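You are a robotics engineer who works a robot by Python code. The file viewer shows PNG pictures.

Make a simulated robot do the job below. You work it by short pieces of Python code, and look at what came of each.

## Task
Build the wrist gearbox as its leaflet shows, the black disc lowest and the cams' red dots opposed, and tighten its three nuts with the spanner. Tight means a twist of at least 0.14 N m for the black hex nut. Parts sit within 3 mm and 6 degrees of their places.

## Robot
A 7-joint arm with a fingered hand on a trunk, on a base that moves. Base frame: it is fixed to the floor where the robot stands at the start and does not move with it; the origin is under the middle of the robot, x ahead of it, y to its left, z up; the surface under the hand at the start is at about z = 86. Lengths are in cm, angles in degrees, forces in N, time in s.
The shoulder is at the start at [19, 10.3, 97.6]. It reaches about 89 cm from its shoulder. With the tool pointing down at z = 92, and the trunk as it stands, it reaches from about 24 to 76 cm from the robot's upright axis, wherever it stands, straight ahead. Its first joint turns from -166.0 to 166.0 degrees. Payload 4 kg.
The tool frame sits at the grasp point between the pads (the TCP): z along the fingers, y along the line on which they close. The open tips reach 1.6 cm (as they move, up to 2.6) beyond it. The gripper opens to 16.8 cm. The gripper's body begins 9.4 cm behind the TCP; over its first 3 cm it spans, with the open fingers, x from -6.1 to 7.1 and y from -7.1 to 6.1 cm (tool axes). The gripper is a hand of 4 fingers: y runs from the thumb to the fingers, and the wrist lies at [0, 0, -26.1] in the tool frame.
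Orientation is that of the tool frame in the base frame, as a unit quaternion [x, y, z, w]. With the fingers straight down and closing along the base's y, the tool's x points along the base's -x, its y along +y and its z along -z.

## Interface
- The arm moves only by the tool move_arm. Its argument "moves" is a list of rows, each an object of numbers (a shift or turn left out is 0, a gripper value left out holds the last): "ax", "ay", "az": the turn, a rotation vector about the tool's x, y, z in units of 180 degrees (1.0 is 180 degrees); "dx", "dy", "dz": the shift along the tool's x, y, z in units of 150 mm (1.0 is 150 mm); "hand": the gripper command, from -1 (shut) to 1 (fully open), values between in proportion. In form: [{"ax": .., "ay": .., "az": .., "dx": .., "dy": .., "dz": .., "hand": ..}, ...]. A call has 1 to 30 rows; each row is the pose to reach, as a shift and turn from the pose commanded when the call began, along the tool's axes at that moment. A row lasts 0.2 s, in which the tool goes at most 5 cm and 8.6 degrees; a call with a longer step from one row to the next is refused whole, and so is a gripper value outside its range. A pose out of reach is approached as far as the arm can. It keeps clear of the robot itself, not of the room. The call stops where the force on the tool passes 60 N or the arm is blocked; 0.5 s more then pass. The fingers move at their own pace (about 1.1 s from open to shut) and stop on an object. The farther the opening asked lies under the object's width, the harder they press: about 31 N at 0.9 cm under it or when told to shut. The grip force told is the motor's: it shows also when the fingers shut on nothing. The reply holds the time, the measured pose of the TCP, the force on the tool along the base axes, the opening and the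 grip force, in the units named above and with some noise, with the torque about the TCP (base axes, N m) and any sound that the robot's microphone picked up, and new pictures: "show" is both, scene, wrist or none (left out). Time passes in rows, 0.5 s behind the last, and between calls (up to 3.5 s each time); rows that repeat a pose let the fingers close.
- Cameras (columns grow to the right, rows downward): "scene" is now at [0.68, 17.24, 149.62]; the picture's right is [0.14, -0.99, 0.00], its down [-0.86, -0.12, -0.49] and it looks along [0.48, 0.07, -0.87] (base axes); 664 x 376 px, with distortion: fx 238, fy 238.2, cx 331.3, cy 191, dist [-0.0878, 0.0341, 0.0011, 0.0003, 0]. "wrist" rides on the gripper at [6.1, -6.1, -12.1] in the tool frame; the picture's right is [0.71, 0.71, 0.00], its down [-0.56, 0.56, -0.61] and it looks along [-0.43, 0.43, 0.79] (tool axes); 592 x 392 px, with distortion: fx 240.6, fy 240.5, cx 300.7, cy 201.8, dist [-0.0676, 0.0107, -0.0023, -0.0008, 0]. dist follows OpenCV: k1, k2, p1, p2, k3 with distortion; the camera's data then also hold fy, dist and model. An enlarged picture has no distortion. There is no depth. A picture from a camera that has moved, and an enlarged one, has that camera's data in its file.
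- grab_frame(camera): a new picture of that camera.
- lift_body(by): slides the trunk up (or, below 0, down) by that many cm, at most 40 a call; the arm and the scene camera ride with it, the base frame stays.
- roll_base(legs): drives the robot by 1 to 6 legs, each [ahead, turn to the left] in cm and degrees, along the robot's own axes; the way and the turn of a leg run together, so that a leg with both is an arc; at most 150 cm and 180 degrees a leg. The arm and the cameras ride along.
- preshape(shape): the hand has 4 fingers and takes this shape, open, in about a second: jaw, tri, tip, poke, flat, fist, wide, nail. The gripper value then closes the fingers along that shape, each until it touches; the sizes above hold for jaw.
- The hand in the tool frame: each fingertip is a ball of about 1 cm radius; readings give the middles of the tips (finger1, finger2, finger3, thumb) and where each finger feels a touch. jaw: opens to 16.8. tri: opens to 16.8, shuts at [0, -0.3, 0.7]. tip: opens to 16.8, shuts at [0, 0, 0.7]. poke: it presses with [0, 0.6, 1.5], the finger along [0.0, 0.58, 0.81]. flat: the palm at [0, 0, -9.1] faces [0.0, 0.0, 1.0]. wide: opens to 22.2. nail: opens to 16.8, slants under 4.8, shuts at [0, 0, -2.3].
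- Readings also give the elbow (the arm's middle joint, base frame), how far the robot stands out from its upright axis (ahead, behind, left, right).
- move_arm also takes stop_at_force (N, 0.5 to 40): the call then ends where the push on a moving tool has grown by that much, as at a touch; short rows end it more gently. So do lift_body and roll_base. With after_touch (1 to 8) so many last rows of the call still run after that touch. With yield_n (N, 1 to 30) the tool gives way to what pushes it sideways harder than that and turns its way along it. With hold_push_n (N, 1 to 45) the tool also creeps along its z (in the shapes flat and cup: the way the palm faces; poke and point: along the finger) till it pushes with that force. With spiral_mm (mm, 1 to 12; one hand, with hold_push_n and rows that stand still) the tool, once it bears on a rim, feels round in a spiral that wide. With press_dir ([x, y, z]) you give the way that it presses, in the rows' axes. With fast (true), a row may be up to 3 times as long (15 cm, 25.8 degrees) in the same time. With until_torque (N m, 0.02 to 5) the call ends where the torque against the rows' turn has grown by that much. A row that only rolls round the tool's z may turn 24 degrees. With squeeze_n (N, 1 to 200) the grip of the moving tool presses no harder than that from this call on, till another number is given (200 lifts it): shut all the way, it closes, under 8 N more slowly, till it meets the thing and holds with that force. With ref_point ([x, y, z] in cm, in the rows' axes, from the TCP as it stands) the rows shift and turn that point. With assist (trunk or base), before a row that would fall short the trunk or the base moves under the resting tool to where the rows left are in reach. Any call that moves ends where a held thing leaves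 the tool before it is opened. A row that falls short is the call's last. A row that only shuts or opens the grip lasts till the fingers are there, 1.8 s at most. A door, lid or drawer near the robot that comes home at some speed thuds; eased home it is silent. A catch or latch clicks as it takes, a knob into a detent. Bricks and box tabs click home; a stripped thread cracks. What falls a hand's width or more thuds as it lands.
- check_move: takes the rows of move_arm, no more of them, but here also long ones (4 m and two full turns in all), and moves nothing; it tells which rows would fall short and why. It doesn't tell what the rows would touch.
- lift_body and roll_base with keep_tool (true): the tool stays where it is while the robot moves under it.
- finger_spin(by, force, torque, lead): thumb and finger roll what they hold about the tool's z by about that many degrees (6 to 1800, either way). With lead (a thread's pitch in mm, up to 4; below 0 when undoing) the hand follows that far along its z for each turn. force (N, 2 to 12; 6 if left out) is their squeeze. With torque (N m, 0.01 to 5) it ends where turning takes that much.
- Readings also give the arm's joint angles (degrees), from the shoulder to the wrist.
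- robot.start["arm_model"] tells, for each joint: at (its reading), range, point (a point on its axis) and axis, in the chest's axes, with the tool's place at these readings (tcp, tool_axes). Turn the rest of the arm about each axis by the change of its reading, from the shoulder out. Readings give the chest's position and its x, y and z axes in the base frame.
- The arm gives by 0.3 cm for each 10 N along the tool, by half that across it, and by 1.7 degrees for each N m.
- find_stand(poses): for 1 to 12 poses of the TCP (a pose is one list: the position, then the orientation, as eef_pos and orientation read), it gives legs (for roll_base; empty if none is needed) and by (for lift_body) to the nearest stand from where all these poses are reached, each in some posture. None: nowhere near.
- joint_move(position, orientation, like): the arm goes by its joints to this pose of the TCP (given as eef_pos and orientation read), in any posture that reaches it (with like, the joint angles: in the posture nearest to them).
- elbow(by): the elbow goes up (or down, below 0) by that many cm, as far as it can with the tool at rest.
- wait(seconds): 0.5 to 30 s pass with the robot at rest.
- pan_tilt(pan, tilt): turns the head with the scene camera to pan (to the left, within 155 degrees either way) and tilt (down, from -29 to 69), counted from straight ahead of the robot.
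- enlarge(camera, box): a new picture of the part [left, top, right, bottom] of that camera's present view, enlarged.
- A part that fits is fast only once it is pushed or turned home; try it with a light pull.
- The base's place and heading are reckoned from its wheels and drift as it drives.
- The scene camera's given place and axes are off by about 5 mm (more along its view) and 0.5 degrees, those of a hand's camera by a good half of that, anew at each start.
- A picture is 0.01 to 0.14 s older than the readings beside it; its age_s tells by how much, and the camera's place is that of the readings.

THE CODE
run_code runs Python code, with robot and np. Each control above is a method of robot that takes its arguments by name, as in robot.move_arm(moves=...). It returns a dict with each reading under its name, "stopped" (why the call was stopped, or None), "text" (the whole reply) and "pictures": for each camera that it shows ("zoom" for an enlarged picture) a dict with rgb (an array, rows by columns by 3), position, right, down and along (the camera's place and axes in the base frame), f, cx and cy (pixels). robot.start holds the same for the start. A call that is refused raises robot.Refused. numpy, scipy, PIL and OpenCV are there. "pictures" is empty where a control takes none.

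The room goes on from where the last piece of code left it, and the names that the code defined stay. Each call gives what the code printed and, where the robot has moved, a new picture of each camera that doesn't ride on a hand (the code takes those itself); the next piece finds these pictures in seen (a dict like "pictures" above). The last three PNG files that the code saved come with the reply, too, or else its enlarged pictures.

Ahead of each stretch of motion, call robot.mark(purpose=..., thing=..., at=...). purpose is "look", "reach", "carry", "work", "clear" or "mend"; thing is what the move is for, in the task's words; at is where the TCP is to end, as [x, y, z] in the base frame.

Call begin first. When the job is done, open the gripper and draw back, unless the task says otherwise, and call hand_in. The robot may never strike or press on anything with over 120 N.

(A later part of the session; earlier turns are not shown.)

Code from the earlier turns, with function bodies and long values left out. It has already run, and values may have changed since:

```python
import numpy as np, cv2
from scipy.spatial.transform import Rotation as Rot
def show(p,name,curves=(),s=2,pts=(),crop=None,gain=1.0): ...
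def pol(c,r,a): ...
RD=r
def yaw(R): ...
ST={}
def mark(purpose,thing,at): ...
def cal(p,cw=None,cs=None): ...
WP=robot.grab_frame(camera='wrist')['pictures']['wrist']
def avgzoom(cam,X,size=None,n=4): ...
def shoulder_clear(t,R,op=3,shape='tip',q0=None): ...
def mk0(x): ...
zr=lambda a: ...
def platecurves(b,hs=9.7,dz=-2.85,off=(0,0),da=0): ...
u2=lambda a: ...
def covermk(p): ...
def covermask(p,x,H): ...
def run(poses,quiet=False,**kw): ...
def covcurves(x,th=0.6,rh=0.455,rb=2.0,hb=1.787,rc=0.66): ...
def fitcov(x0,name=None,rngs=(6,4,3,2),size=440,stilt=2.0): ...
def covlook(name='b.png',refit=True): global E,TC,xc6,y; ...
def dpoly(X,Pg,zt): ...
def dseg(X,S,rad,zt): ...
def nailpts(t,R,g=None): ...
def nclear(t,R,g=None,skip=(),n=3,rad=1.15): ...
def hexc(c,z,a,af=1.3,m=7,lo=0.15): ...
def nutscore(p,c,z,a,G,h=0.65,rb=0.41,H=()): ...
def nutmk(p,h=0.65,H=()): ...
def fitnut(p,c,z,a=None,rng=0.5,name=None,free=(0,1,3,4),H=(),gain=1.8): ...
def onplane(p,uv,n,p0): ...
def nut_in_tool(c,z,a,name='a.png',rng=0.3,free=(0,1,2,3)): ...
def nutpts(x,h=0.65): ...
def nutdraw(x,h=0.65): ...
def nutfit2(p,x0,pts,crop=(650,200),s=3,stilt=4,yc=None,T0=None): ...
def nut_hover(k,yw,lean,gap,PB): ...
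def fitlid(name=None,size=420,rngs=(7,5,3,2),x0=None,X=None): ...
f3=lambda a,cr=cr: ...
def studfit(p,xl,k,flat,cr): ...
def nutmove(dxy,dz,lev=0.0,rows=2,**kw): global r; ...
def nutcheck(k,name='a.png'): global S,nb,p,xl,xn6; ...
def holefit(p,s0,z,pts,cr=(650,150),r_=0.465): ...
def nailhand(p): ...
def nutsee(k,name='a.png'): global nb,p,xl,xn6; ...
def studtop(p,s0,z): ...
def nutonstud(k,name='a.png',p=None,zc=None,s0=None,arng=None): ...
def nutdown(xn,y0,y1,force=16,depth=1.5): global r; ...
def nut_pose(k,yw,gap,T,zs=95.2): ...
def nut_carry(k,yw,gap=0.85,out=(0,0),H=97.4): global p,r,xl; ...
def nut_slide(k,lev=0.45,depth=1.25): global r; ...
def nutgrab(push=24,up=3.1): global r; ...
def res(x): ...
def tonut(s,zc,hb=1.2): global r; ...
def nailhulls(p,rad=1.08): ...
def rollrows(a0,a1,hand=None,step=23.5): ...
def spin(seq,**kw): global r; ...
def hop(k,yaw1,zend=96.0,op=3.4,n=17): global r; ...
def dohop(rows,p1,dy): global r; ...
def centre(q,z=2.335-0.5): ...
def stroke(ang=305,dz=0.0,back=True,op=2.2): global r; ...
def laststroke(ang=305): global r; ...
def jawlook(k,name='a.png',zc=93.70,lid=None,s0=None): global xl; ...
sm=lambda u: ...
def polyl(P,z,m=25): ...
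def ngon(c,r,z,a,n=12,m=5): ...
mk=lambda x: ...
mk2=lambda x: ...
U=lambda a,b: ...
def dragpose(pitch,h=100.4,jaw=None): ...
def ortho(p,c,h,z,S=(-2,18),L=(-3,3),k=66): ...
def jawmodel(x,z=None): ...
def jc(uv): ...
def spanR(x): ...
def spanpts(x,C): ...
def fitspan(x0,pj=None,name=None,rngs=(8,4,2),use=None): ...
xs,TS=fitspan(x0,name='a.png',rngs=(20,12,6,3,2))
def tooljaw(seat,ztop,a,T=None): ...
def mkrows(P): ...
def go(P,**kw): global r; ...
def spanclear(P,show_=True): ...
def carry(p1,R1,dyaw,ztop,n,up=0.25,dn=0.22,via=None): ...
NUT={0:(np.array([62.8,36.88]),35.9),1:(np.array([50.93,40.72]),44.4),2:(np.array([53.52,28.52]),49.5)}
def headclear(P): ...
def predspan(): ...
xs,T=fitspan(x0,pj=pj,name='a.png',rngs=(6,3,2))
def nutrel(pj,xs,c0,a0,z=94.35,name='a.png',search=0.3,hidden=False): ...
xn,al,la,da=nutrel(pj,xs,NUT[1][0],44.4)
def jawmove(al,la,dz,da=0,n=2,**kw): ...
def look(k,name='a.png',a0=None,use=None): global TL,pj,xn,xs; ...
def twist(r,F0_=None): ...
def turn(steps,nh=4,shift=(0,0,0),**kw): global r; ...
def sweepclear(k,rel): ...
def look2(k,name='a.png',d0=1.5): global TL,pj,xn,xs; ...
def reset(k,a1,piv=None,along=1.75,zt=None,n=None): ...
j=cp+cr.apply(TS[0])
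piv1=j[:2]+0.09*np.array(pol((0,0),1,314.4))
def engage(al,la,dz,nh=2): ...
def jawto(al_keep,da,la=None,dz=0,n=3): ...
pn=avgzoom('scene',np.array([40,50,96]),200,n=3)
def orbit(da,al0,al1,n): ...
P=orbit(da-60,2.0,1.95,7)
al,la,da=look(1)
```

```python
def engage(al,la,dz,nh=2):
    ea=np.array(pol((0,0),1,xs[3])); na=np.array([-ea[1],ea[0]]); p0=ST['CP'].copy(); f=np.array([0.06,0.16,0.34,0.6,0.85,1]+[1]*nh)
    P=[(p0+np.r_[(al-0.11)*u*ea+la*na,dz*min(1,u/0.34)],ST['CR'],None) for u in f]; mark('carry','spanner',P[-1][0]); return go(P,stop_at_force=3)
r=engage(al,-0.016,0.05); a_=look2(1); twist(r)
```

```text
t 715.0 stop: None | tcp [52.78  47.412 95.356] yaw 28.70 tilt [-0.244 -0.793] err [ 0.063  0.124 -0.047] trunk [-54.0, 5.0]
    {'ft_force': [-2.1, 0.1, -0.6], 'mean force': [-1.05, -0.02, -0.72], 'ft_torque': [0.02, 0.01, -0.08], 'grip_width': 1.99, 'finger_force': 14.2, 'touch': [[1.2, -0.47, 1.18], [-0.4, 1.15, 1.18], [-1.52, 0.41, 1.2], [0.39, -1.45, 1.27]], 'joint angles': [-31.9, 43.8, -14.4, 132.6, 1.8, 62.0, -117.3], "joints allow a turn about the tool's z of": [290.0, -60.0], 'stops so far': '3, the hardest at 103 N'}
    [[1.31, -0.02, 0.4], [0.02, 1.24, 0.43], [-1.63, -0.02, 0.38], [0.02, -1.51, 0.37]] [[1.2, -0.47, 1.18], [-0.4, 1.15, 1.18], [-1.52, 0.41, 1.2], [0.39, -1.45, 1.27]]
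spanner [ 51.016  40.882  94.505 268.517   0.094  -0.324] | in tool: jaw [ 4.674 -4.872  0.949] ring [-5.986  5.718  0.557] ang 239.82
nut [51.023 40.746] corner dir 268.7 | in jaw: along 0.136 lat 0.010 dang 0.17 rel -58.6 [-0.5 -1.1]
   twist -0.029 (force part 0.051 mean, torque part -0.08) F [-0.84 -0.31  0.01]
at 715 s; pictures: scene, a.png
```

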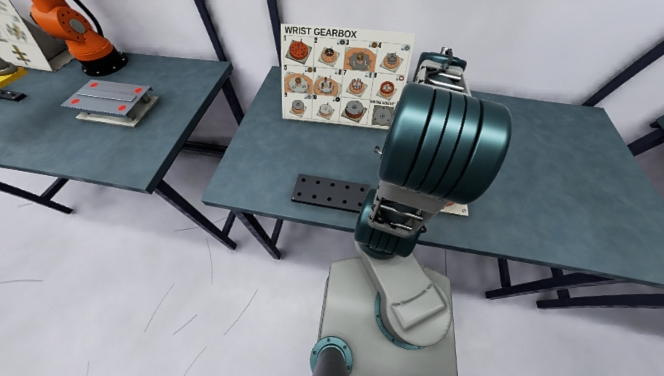

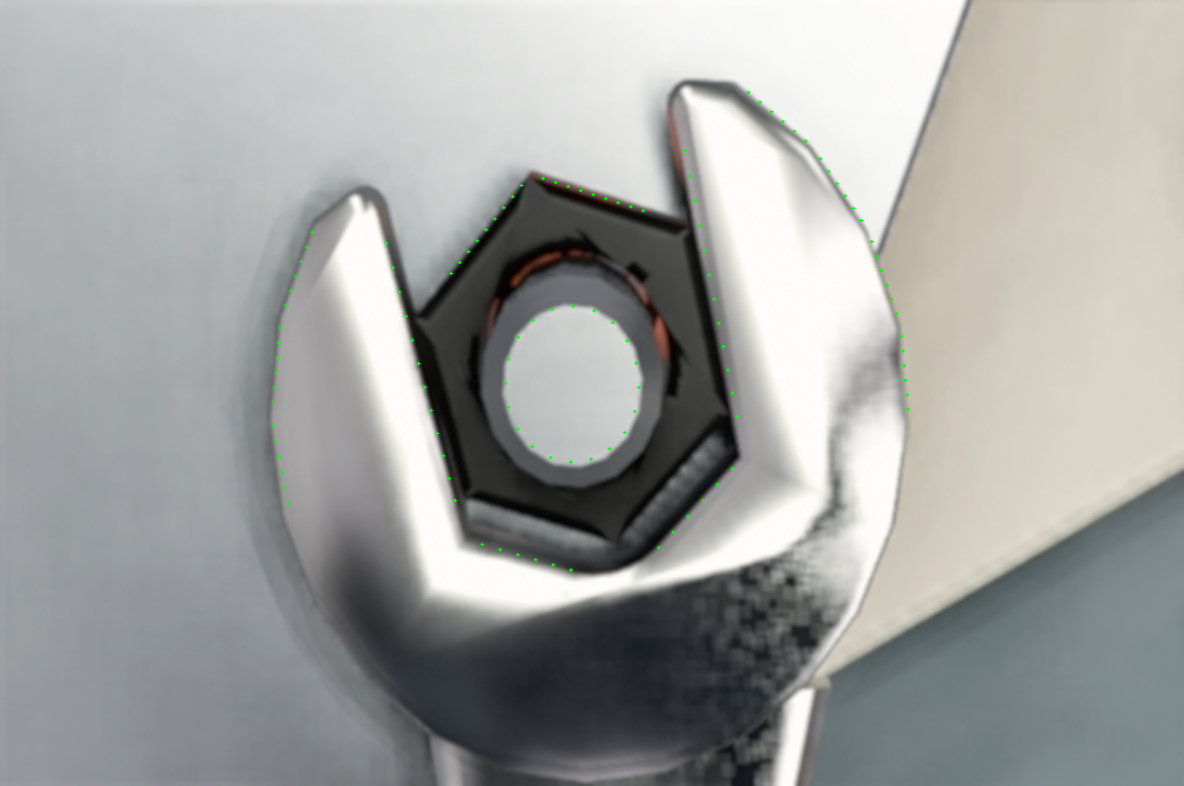

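```python
r=turn([1.0,2.0]+[2.65]*27+[1.3],nh=0,shift=(0.05,0.05,-0.03),until_torque=0.12,stop_at_force=5)
a_=look2(1)
```

```text
t 722.8 stop: None | tcp [57.848 40.712 95.322] yaw -47.09 tilt [-0.725  0.032] err [-0.055  0.113 -0.052] trunk [-54.0, 5.0]
    {'ft_force': [1.2, -3.5, -1.4], 'ft_torque': [-0.04, -0.09, 0.2], 'grip_width': 1.99, 'finger_force': 14.2, 'touch': [[1.22, -0.36, 1.25], [-0.39, 1.23, 1.21], [-1.42, 0.39, 1.23], [0.43, -1.48, 1.36]], 'joint angles': [-31.2, 57.7, -1.6, 119.8, 0.2, 62.6, -54.6], "joints allow a turn about the tool's z of": [230.0, -130.0], 'stops so far': '3, the hardest at 103 N'}
    [[1.31, -0.02, 0.4], [0.02, 1.24, 0.43], [-1.5, 0.0, 0.32], [0.02, -1.51, 0.37]] [[1.22, -0.36, 1.25], [-0.39, 1.23, 1.21], [-1.42, 0.39, 1.23], [0.43, -1.48, 1.36]] None
   twist -0.060 (force part -0.260, torque part 0.20) F [ 1.41 -3.79 -0.67]
spanner [ 51.095  40.749  94.409 193.213  -0.222  -0.503] | in tool: jaw [ 4.616 -4.912  0.998] ring [-5.953  5.767  0.55 ] ang 240.30
nut [50.989 40.723] corner dir 195.3 | in jaw: along 0.110 lat 0.001 dang 2.04 rel -133.9 [ 0.9 -2.4]
at 723 s; pictures: scene, a.png
```

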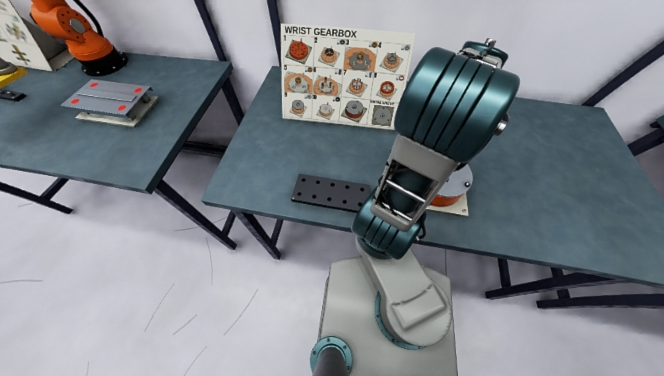

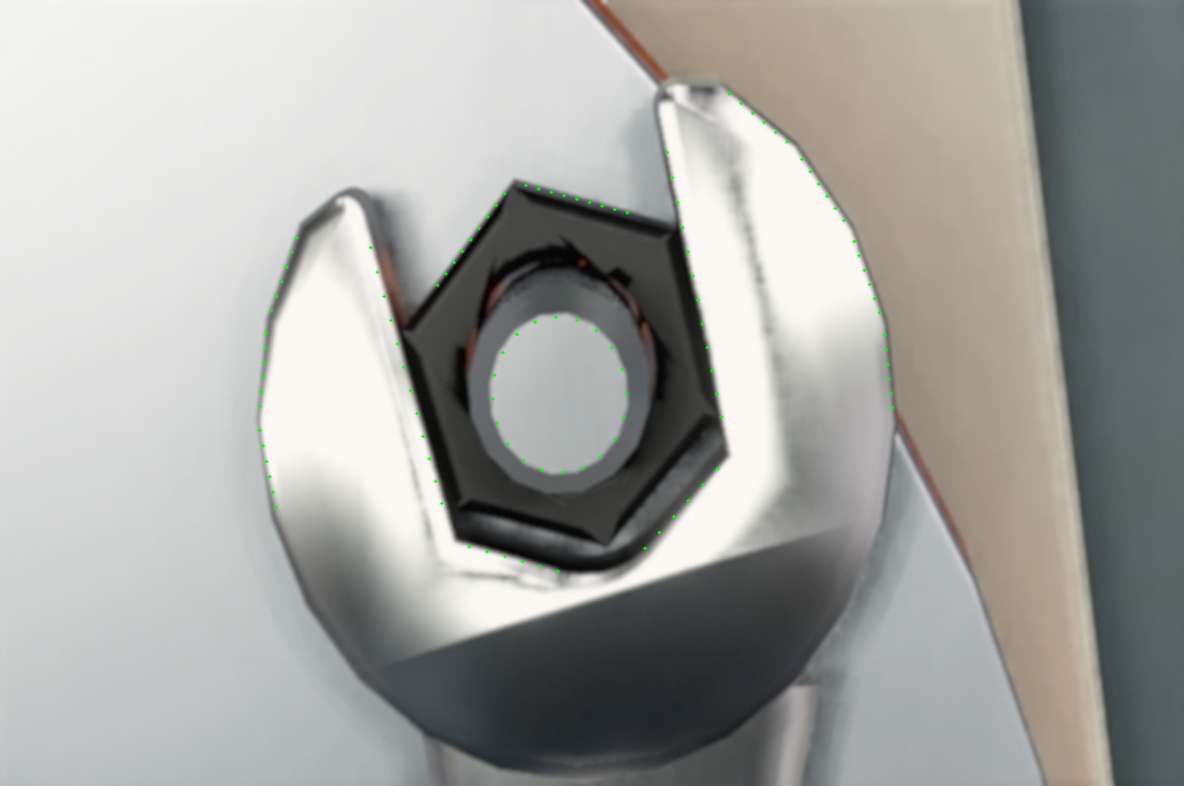

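```python
P=reset(1,315.2,piv=piv1+np.array([0.0,0.0]),along=1.9,zt=j[2]+0.02)
P=[(p+np.array([0.04,-0.15,0])*max(0,1-i/8),R,h) for i,(p,R,h) in enumerate(P)]
ck=robot.check_move(moves=mkrows(P))['text']; print(ck); assert 'every row' in ck
mark('carry','spanner',P[-1][0]); r=go(P)
look.k=None; NUT[1]=(np.array([50.95,40.66]),45.3)
al,la,da=look(1,'b.png')
assert abs(da)<3 and 1.6<al<2.3 and abs(la)<0.4
jawmove(al-1.5,la-0.005,0.17-(xs[2]-0.55-93.7),da=da,n=2); al,la,da=look(1)
```

```text
every row is in reach
fingertips at the last pose, as now bent (base frame): [[45.9, 46.8, 94.9], [45.1, 48.3, 94.9], [46.6, 49.5, 94.9], [47.7, 47.7, 94.9]]
t 727.0 stop: None | tcp [46.313 47.983 95.263] yaw 75.48 tilt [ 0.277 -0.906] err [0.135 0.07  0.   ] trunk [-54.0, 5.0]
    {'ft_force': [-0.3, -0.1, -0.2], 'ft_torque': [0.0, -0.01, -0.03], 'grip_width': 1.99, 'finger_force': 14.1, 'touch': [[1.21, -0.38, 1.21], [-0.44, 1.13, 1.18], [-1.47, 0.42, 1.23], [0.36, -1.45, 1.37]], 'joint angles': [-30.9, 38.5, -31.2, 145.6, 2.3, 65.4, -160.3], "joints allow a turn about the tool's z of": [340.0, -10.0], 'stops so far': '3, the hardest at 103 N'}
    [[1.31, -0.02, 0.4], [0.02, 1.24, 0.43], [-1.5, 0.0, 0.32], [0.02, -1.51, 0.37]] [[1.21, -0.38, 1.21], [-0.44, 1.13, 1.18], [-1.47, 0.42, 1.23], [0.36, -1.45, 1.37]]
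spanner [ 49.891  42.261  94.386 315.608   0.055  -0.587] | in tool: jaw [ 4.629 -4.891  0.985] ring [-5.971  5.758  0.558] ang 240.13
nut [50.953 40.665 94.35  44.696] flat dir 44.7 | in jaw: along 1.875 lat -0.397 dang -0.91 head underside over cover 0.14
t 727.8 stop: None | tcp [46.431 47.494 95.335] yaw 74.55 tilt [ 0.455 -0.709] err [0.175 0.075 0.038] trunk [-54.0, 5.0]
    {'ft_force': [0.8, 0.0, -0.7], 'ft_torque': [-0.01, 0.04, 0.03], 'grip_width': 1.99, 'finger_force': 13.8, 'touch': [[1.15, -0.42, 1.23], [-0.37, 1.18, 1.26], [-1.51, 0.44, 1.15], [0.37, -1.5, 1.27]], 'joint angles': [-30.0, 39.0, -31.8, 145.9, 2.0, 65.4, -160.5], "joints allow a turn about the tool's z of": [340.0, -10.0], 'stops so far': '3, the hardest at 103 N'}
    [[1.31, -0.02, 0.4], [0.02, 1.24, 0.43], [-1.5, 0.0, 0.32], [0.02, -1.51, 0.37]] [[1.15, -0.42, 1.23], [-0.37, 1.18, 1.26], [-1.51, 0.44, 1.15], [0.37, -1.5, 1.27]]
spanner [ 49.919  41.719  94.44  314.683  -0.055  -0.47 ] | in tool: jaw [ 4.629 -4.89   0.994] ring [-5.972  5.757  0.558] ang 240.13
nut [50.914 40.691 94.35  44.627] flat dir 44.6 | in jaw: along 1.430 lat -0.015 dang -0.06 head underside over cover 0.19
at 728 s; pictures: scene, b.png, a.png
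```

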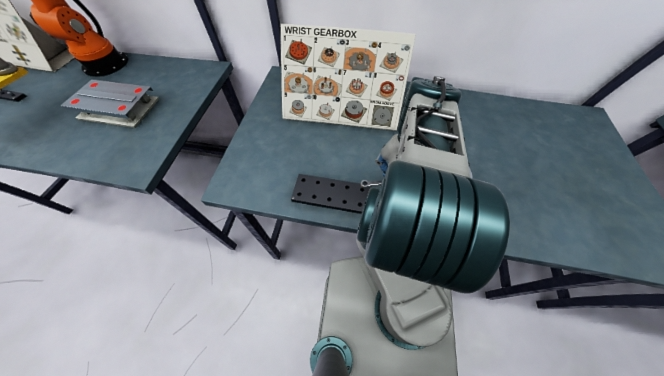

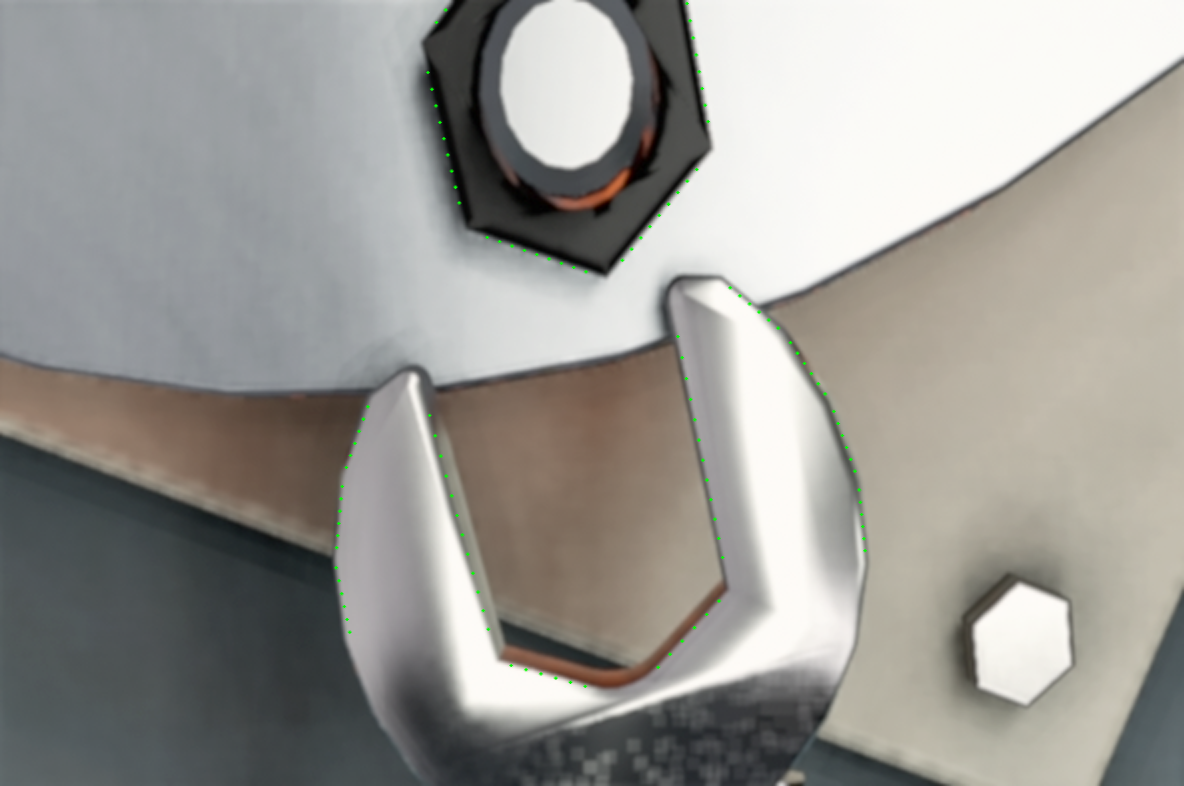

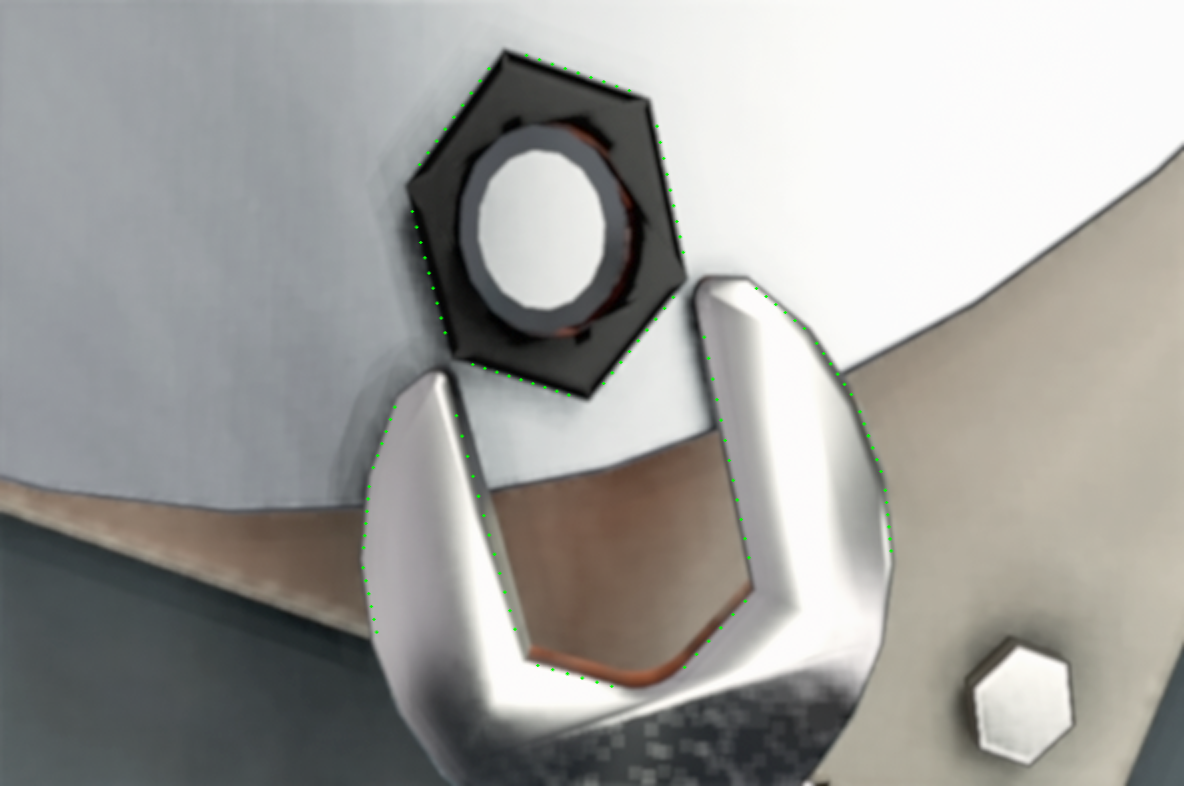

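```python
r=engage(al,-0.016,-0.02); a_=look2(1,'b.png'); twist(r)
assert not r['stopped']
r=turn([1.0,1.6]+[2.0]*26+[1.2],nh=0,shift=(0.03,-0.03,0),until_torque=0.12,stop_at_force=5)
a_=look2(1)
```

```text
t 729.6 stop: None | tcp [47.206 46.717 95.292] yaw 74.72 tilt [ 0.578 -0.735] err [0.033 0.247 0.015] trunk [-54.0, 5.0]
    {'ft_force': [1.0, 0.1, -0.8], 'mean force': [-0.13, 0.44, -0.74], 'ft_torque': [0.0, 0.01, 0.0], 'grip_width': 1.99, 'finger_force': 13.4, 'touch': [[1.15, -0.38, 1.19], [-0.46, 1.22, 1.15], [-1.44, 0.37, 1.22], [0.45, -1.56, 1.27]], 'joint angles': [-27.9, 38.7, -30.8, 145.2, 1.9, 65.0, -162.3], "joints allow a turn about the tool's z of": [340.0, -10.0], 'stops so far': '3, the hardest at 103 N'}
    [[1.31, -0.02, 0.4], [0.02, 1.24, 0.43], [-1.5, 0.0, 0.32], [0.02, -1.51, 0.37]] [[1.15, -0.38, 1.19], [-0.46, 1.22, 1.15], [-1.44, 0.37, 1.22], [0.45, -1.56, 1.27]]
spanner [ 50.717  40.939  94.48  314.87    0.259  -0.375] | in tool: jaw [ 4.64  -4.898  0.921] ring [-5.958  5.755  0.547] ang 240.15
nut [50.883 40.816] corner dir 315.1 | in jaw: along 0.204 lat 0.031 dang 0.20 rel -12.3 [-0.3 -2. ]
   twist -0.010 (force part -0.010 mean, torque part 0.00) F [ 0.08  0.15 -0.01]
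t 737.7 stop: None | tcp [53.646 47.06  95.275] yaw 19.16 tilt [-0.21  -0.683] err [-0.045  0.165 -0.002] trunk [-54.0, 5.0]
    {'ft_force': [1.6, 1.0, 0.4], 'ft_torque': [-0.01, -0.03, 0.04], 'grip_width': 1.98, 'finger_force': 13.8, 'touch': [[1.22, -0.38, 1.19], [-0.43, 1.17, 1.24], [-1.49, 0.31, 1.15], [0.35, -1.52, 1.33]], 'joint angles': [-31.2, 44.0, -12.4, 131.1, 1.4, 61.5, -108.3], "joints allow a turn about the tool's z of": [280.0, -70.0], 'stops so far': '3, the hardest at 103 N'}
    [[1.17, -0.02, 0.3], [0.02, 1.24, 0.43], [-1.5, 0.0, 0.32], [0.02, -1.51, 0.37]] [[1.22, -0.38, 1.19], [-0.43, 1.17, 1.24], [-1.49, 0.31, 1.15], [0.35, -1.52, 1.33]] None
   twist -0.055 (force part -0.095, torque part 0.04) F [1.81 0.71 1.13]
spanner [ 50.896  40.942  94.374 259.462  -0.039  -0.304] | in tool: jaw [ 4.598 -4.867  0.984] ring [-5.971  5.813  0.588] ang 240.30
nut [50.881 40.75 ] corner dir 262.5 | in jaw: along 0.191 lat 0.020 dang 2.99 rel -67.7 [-0.3 -1.4]
at 738 s; pictures: scene, b.png, a.png
```

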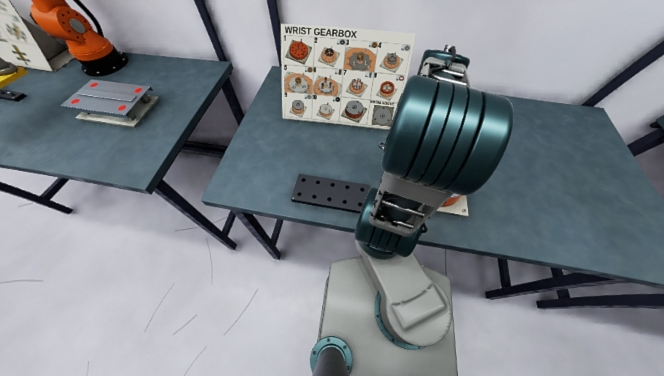

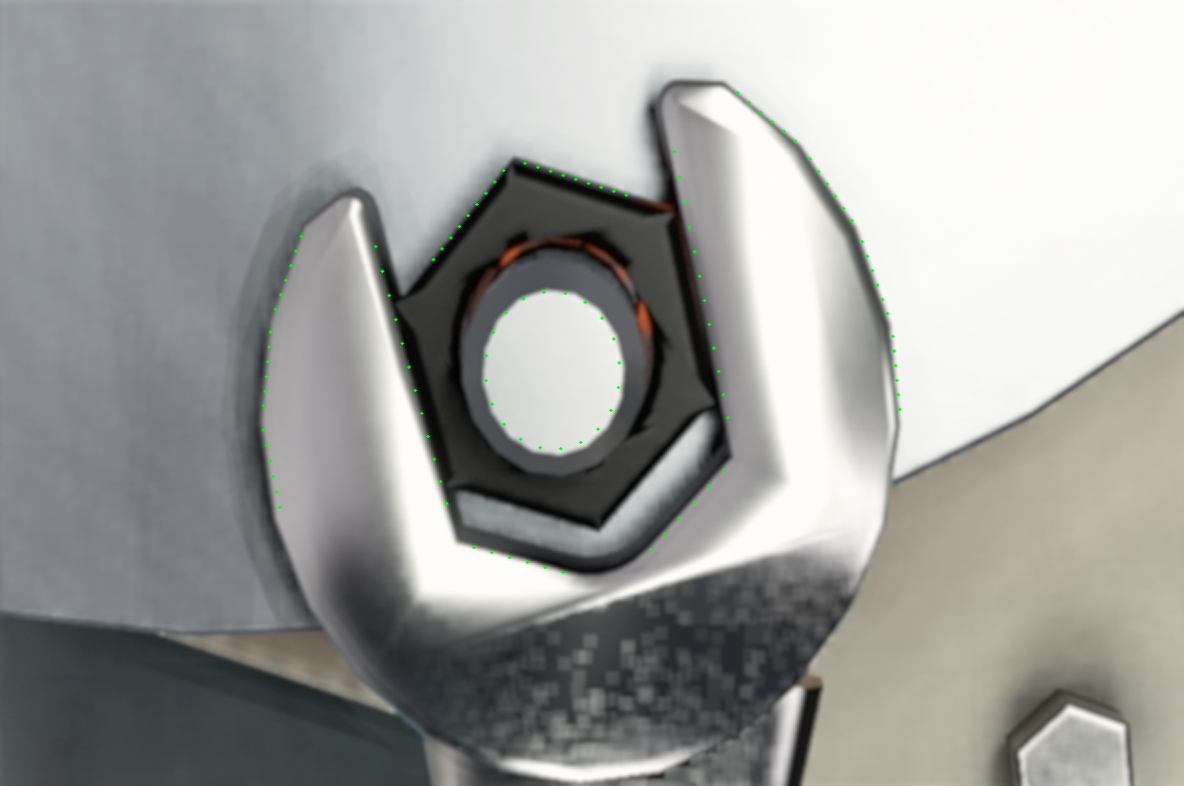

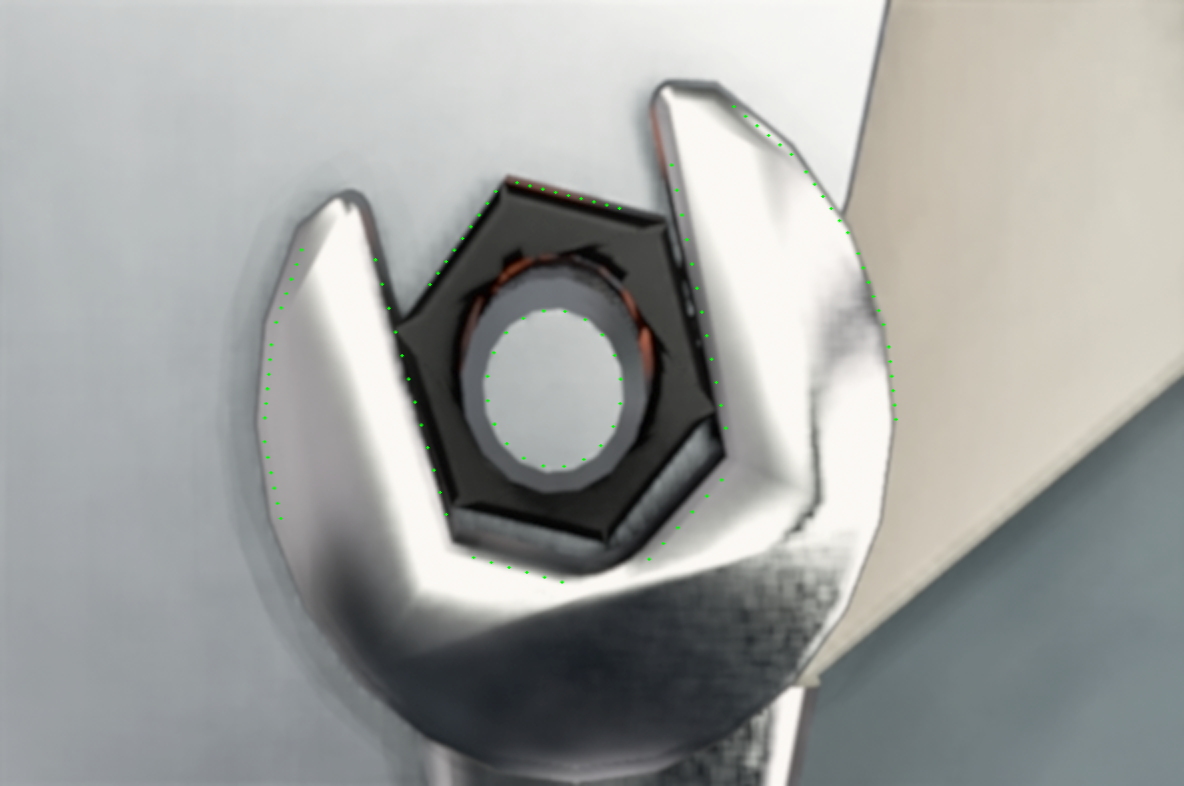

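```python
TS0=TS; t,R=ST['M']; TS=(np.array([4.627,-4.892,0.99]),Rot.from_euler('z',-0.55,degrees=True)*TS0[1]); x0=predspan(); print(x0,(x0[3]-yaw(R))%360)
r=turn([1.0,1.7]+[2.3]*27+[1.2],nh=0,shift=(0.09,-0.06,0),until_torque=0.12,stop_at_force=5)
a_=look2(1); print(r['text'][:200]); show(cal(WP),'b.png')
```

```text
[ 50.877  40.909  94.368 259.283  -0.075   0.01 ] 240.12298081763208
t 742.0 stop: stopped in row 19: the force on the tool changed by as much as was asked; the commanded pose now lies on the row's line, as far along as the tool got | tcp [57.036 44.05  95.384] yaw -18.42 tilt [-0.374 -0.238] err [-0.842  3.503  0.107] trunk [-54.0, 5.0]
    {'ft_force': [-1.1, 0.6, -0.4], 'ft_torque': [-0.02, 0.02, -0.01], 'grip_width': 1.98, 'finger_force': 14.0, 'touch': [[1.23, -0.46, 1.34], [-0.43, 1.2, 1.19], [-1.48, 0.42, 1.23], [0.43, -1.56, 1.35]], 'joint angles': [-29.5, 48.5, -5.6, 124.2, 0.7, 61.8, -76.3], "joints allow a turn about the tool's z of": [250.0, -110.0], 'stops so far': '3, the hardest at 103 N', 'stopped in row 19': "the force on the tool changed by as much as was asked; the commanded pose now lies on the row's line, as far along as the tool got"}
   resync cmd [56.947 44.1   95.338] yaw -18.34 tilt [-0.531 -0.297] meas-cmd [ 0.089 -0.05   0.046]
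    [[1.32, -0.01, 0.48], [0.02, 1.24, 0.43], [-1.5, 0.0, 0.32], [0.02, -1.51, 0.37]] [[1.23, -0.46, 1.34], [-0.43, 1.2, 1.19], [-1.48, 0.42, 1.23], [0.43, -1.56, 1.35]] None
   twist 0.038 (force part 0.048, torque part -0.01) F [-0.89  0.31  0.33]
spanner [ 51.106  40.831  94.5   222.011  -0.284  -0.316] | in tool: jaw [ 4.604 -4.922  0.936] ring [-5.942  5.782  0.546] ang 240.43
nut [51.038 40.767] corner dir 223.9 | in jaw: along 0.094 lat 0.001 dang 1.91 rel -105.1 [ 2.1 -3.1]
t: 742.0
eef_pos: [57.05, 44.09, 95.48]
orientation: [0.16, 0.987, -0.003, -0.003]
ft_force: [-1.1, 0.6, -0.4]
ft_torque: [-0.02, 0.02, -0.01]
grip_width: 1.98
finger_force: 14.0
shape: jaw
fingertips
at 742 s; pictures: scene, a.png, b.png
```

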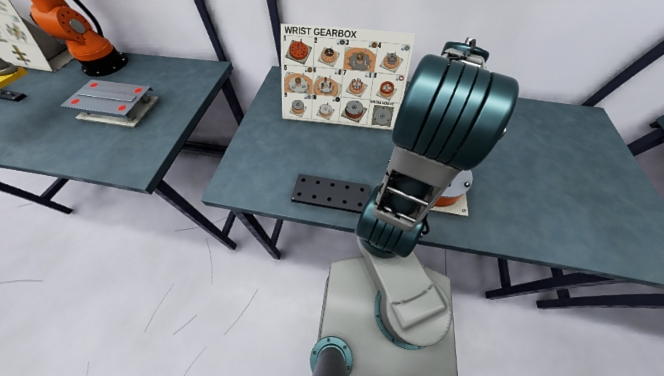

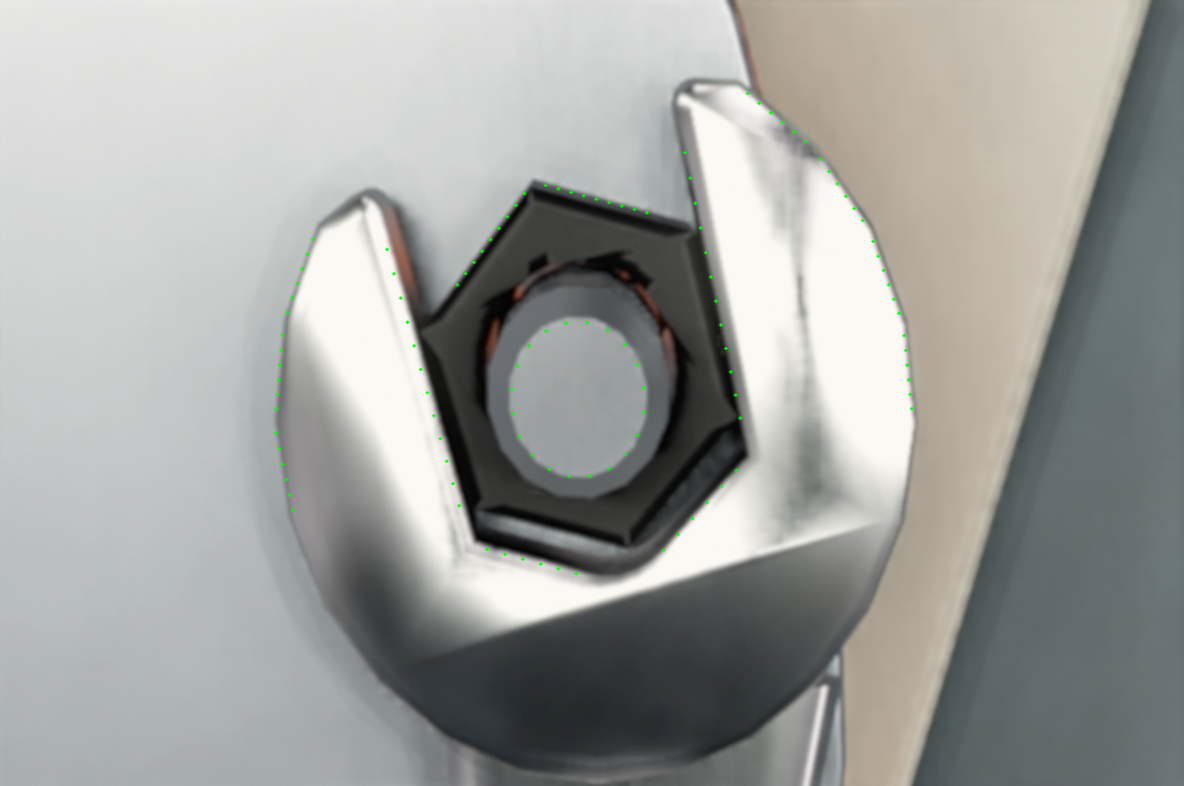

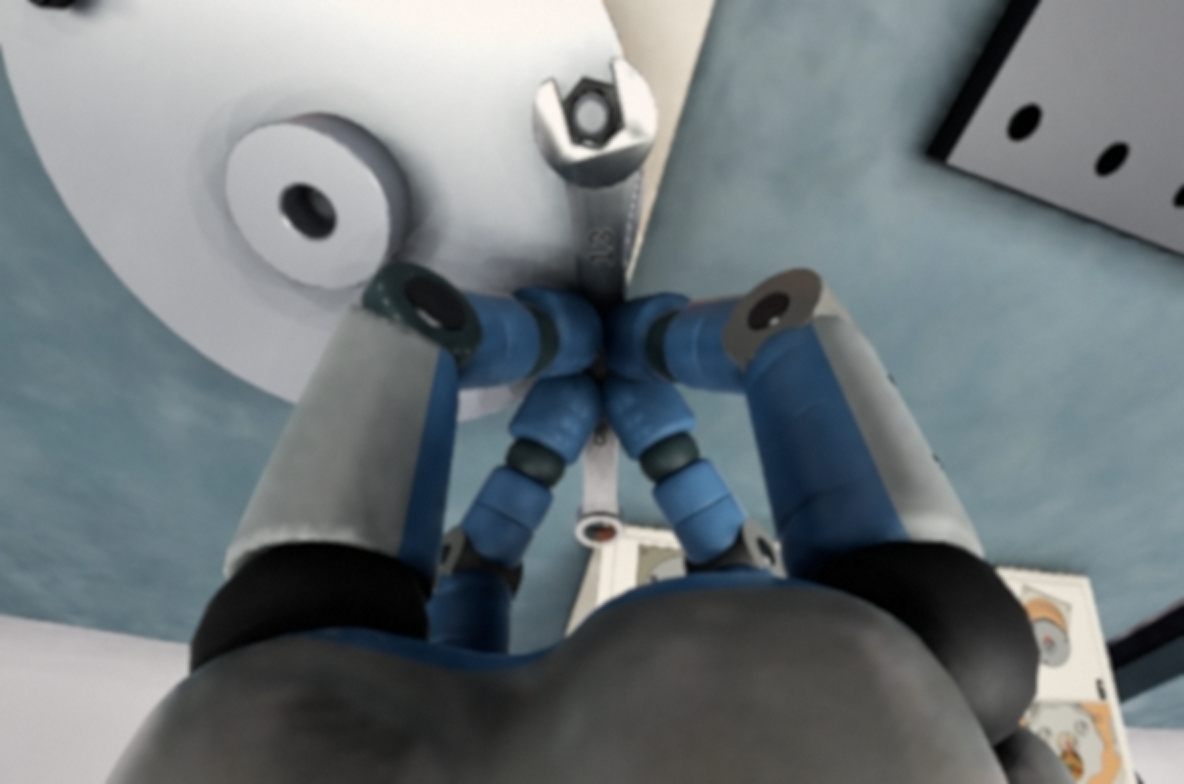

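```python
TS=(np.array([4.645,-4.877,0.99]),Rot.from_euler('z',-0.3,degrees=True)*TS0[1])
r=turn([1.0,1.6]+[2.0]*12+[1.2],nh=4,shift=(0.03,-0.03,0),until_torque=0.12,stop_at_force=6)
a_=look2(1)
pn=avgzoom('scene',np.array([55.5,35.5,94]),80,n=8); show(pn,'b.png',gain=1.5)
```

```text
t 743.2 stop: stopped in row 4: the torque grew by the amount asked; the commanded pose is now the measured one | tcp [57.198 43.719 95.438] yaw -21.53 tilt [-0.498 -0.223] err [-0.622  2.825  0.1  ] trunk [-54.0, 5.0]
    {'ft_force': [-0.6, 1.9, -0.4], 'ft_torque': [-0.04, 0.04, -0.07], 'grip_width': 1.98, 'finger_force': 14.1, 'touch': [[1.17, -0.41, 1.19], [-0.44, 1.17, 1.24], [-1.46, 0.42, 1.18], [0.44, -1.47, 1.29]], 'joint angles': [-29.2, 48.8, -5.2, 123.9, 0.6, 61.8, -73.8], "joints allow a turn about the tool's z of": [250.0, -110.0], 'stops so far': '3, the hardest at 103 N', 'stopped in row 4': 'the torque grew by the amount asked; the commanded pose is now the measured one'}
   resync cmd [57.131 43.783 95.338] yaw -21.54 tilt [-0.503 -0.233] meas-cmd [ 0.067 -0.065  0.1  ]
    [[1.32, -0.01, 0.48], [0.02, 1.24, 0.43], [-1.5, 0.0, 0.32], [0.02, -1.51, 0.37]] [[1.17, -0.41, 1.19], [-0.44, 1.17, 1.24], [-1.46, 0.42, 1.18], [0.44, -1.47, 1.29]] None
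   twist 0.041 (force part 0.111, torque part -0.07) F [-0.39  1.61  0.33]
spanner [ 51.103  40.838  94.496 218.873  -0.415  -0.229] | in tool: jaw [ 4.606 -4.91   1.006] ring [-5.944  5.788  0.554] ang 240.40
nut [51.046 40.766] corner dir 221.6 | in jaw: along 0.090 lat 0.020 dang 2.76 rel -108.3 [ 2.  -2.5]
at 743 s; pictures: scene, a.png, b.png
```

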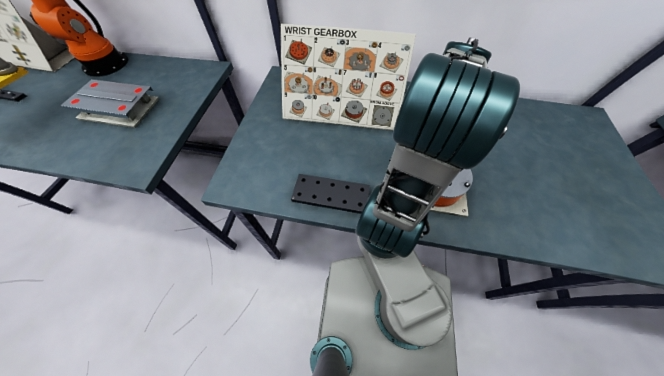

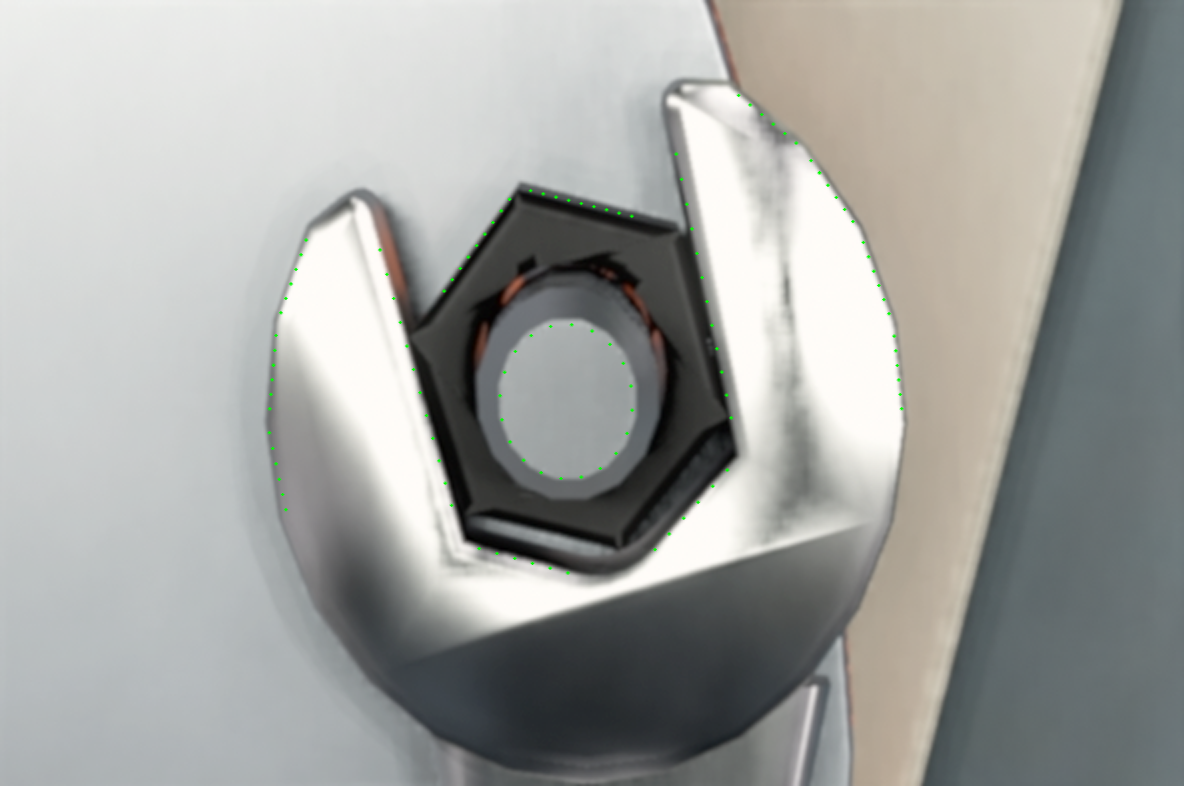

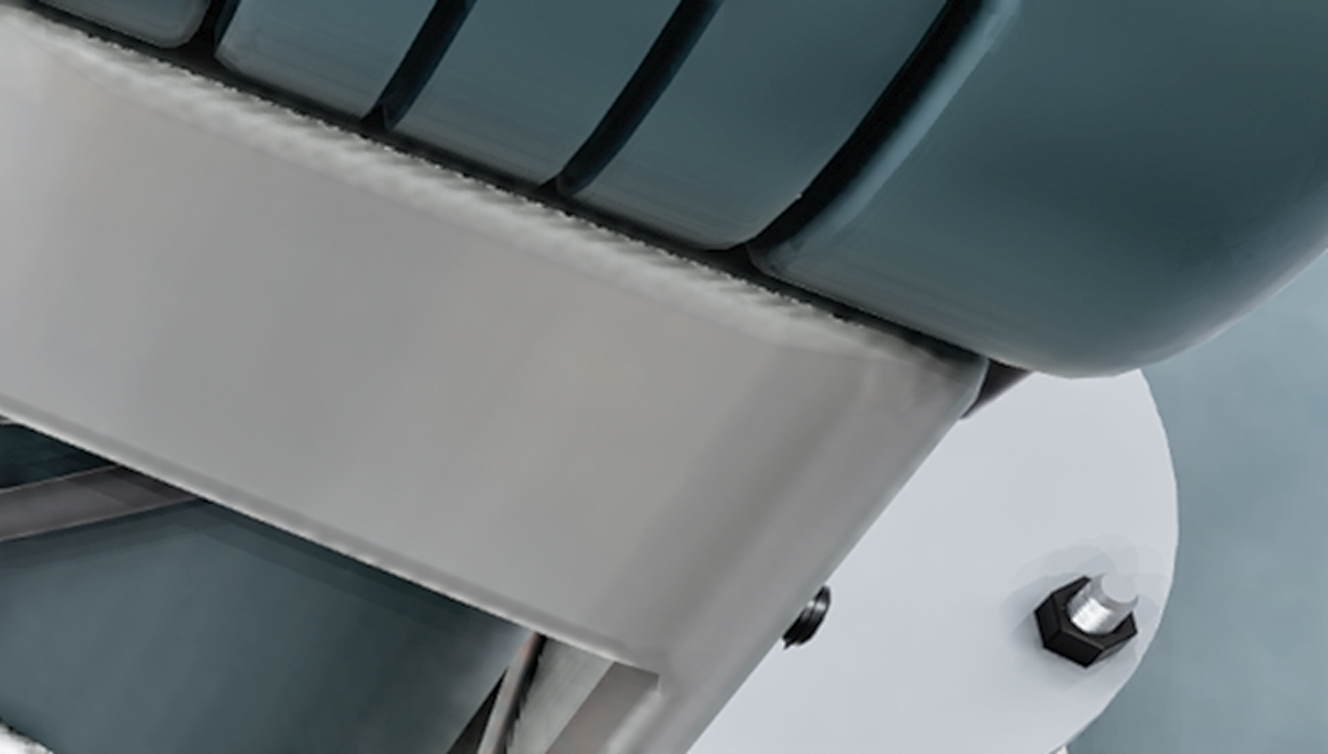

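```python
TW=[(1,a_,0.04)]
r=turn([0.5]*4,nh=5,until_torque=0.3,stop_at_force=7)
a_=look2(1); TW.append((1,a_,twist(r)))
```

```text
t 745.2 stop: None | tcp [57.351 43.569 95.416] yaw -23.45 tilt [-0.767 -0.329] err [0.121 0.002 0.078] trunk [-54.0, 5.0]
    {'ft_force': [-1.0, 2.0, 0.2], 'mean force': [-0.48, 1.99, -0.01], 'ft_torque': [0.01, 0.05, 0.06], 'grip_width': 1.98, 'finger_force': 13.8, 'touch': [[1.13, -0.34, 1.18], [-0.39, 1.17, 1.19], [-1.48, 0.39, 1.3], [0.42, -1.55, 1.29]], 'joint angles': [-29.1, 48.9, -4.7, 123.5, 0.9, 62.0, -72.2], "joints allow a turn about the tool's z of": [250.0, -110.0], 'stops so far': '3, the hardest at 103 N'}
    [[1.32, -0.01, 0.48], [0.02, 1.24, 0.43], [-1.5, 0.0, 0.32], [0.02, -1.51, 0.37]] [[1.13, -0.34, 1.18], [-0.39, 1.17, 1.19], [-1.48, 0.39, 1.3], [0.42, -1.55, 1.29]] None
   twist 0.174 (force part 0.114 mean, torque part 0.06) F [-0.27  1.7   0.72]
spanner [ 51.163  40.885  94.507 217.023  -0.119  -0.165] | in tool: jaw [ 4.6   -4.915  1.007] ring [-5.937  5.796  0.557] ang 240.47
nut [51.105 40.821] corner dir 220.0 | in jaw: along 0.085 lat 0.016 dang 2.98 rel -110.1 [ 2.7 -2.4]
   twist 0.174 (force part 0.114 mean, torque part 0.06) F [-0.27  1.7   0.72]
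at 745 s; pictures: scene, a.png
```

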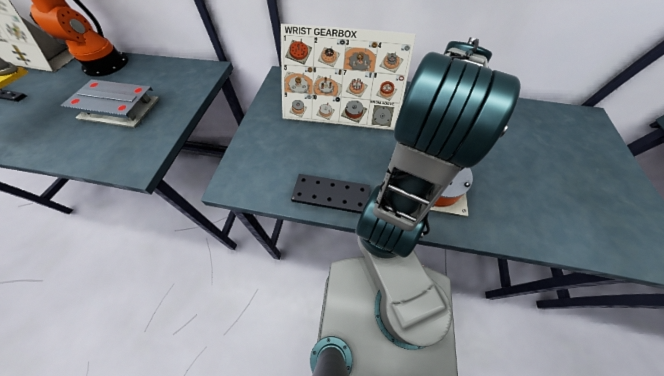

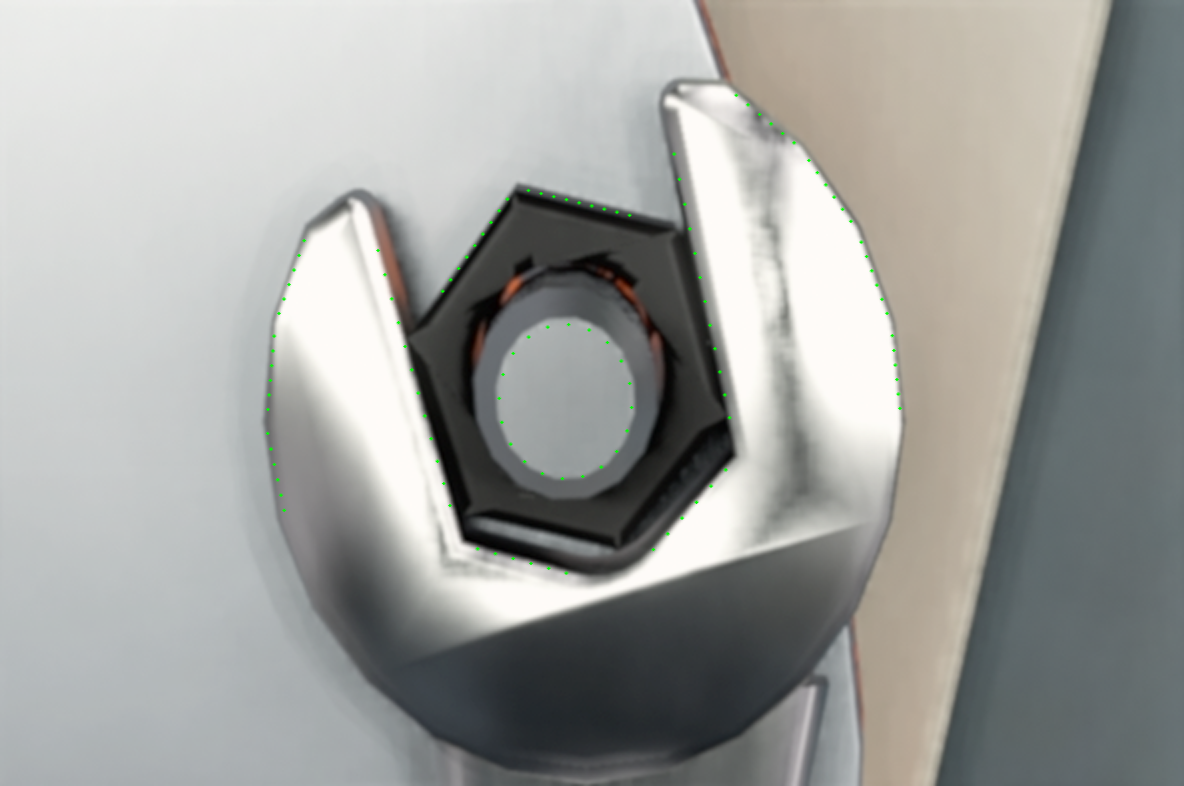

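```python
r=turn([0.5]*6,nh=5,until_torque=0.2,stop_at_force=7)
a_=look2(1); TW.append((1,a_,twist(r))); print(r['text'][:120]); print([l for l in r['text'].split('\n') if 'sound' in l or 'hear' in l])
```

```text
t 748.6 stop: None | tcp [57.39  43.158 95.351] yaw -26.40 tilt [-0.456 -0.295] err [ 0.025 -0.078  0.013] trunk [-54.0, 5.0]
    {'ft_force': [2.3, 1.9, 0.5], 'mean force': [2.28, 1.38, -0.16], 'ft_torque': [0.01, -0.05, 0.1], 'grip_width': 1.98, 'finger_force': 14.4, 'touch': [[1.17, -0.48, 1.23], [-0.37, 1.22, 1.15], [-1.57, 0.37, 1.2], [0.41, -1.54, 1.3]], 'joint angles': [-29.0, 49.5, -4.8, 123.5, 0.8, 61.8, -69.8], "joints allow a turn about the tool's z of": [240.0, -110.0], 'stops so far': '3, the hardest at 103 N'}
    [[1.22, 0.07, 0.3], [0.02, 1.24, 0.43], [-1.5, 0.0, 0.32], [0.02, -1.51, 0.37]] [[1.17, -0.48, 1.23], [-0.37, 1.22, 1.15], [-1.57, 0.37, 1.2], [0.41, -1.54, 1.3]] None
   twist 0.109 (force part 0.009 mean, torque part 0.10) F [2.49 1.09 0.57]
spanner [ 51.084  40.785  94.414 214.184  -0.38   -0.119] | in tool: jaw [ 4.588 -4.923  1.   ] ring [-5.927  5.81   0.562] ang 240.59
nut [51.012 40.726] corner dir 217.3 | in jaw: along 0.093 lat 0.008 dang 3.16 rel -112.9 [ 1.7 -1.7]
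   twist 0.109 (force part 0.009 mean, torque part 0.10) F [2.49 1.09 0.57]
t: 748.6
eef_pos: [57.51, 43.21, 95.43]
orientation: [0.229, 0.973, -0.003, -0.003]
ft_force: [2.3, 1.9, 0.5]
mean force
[]
at 749 s; pictures: scene, a.png
```

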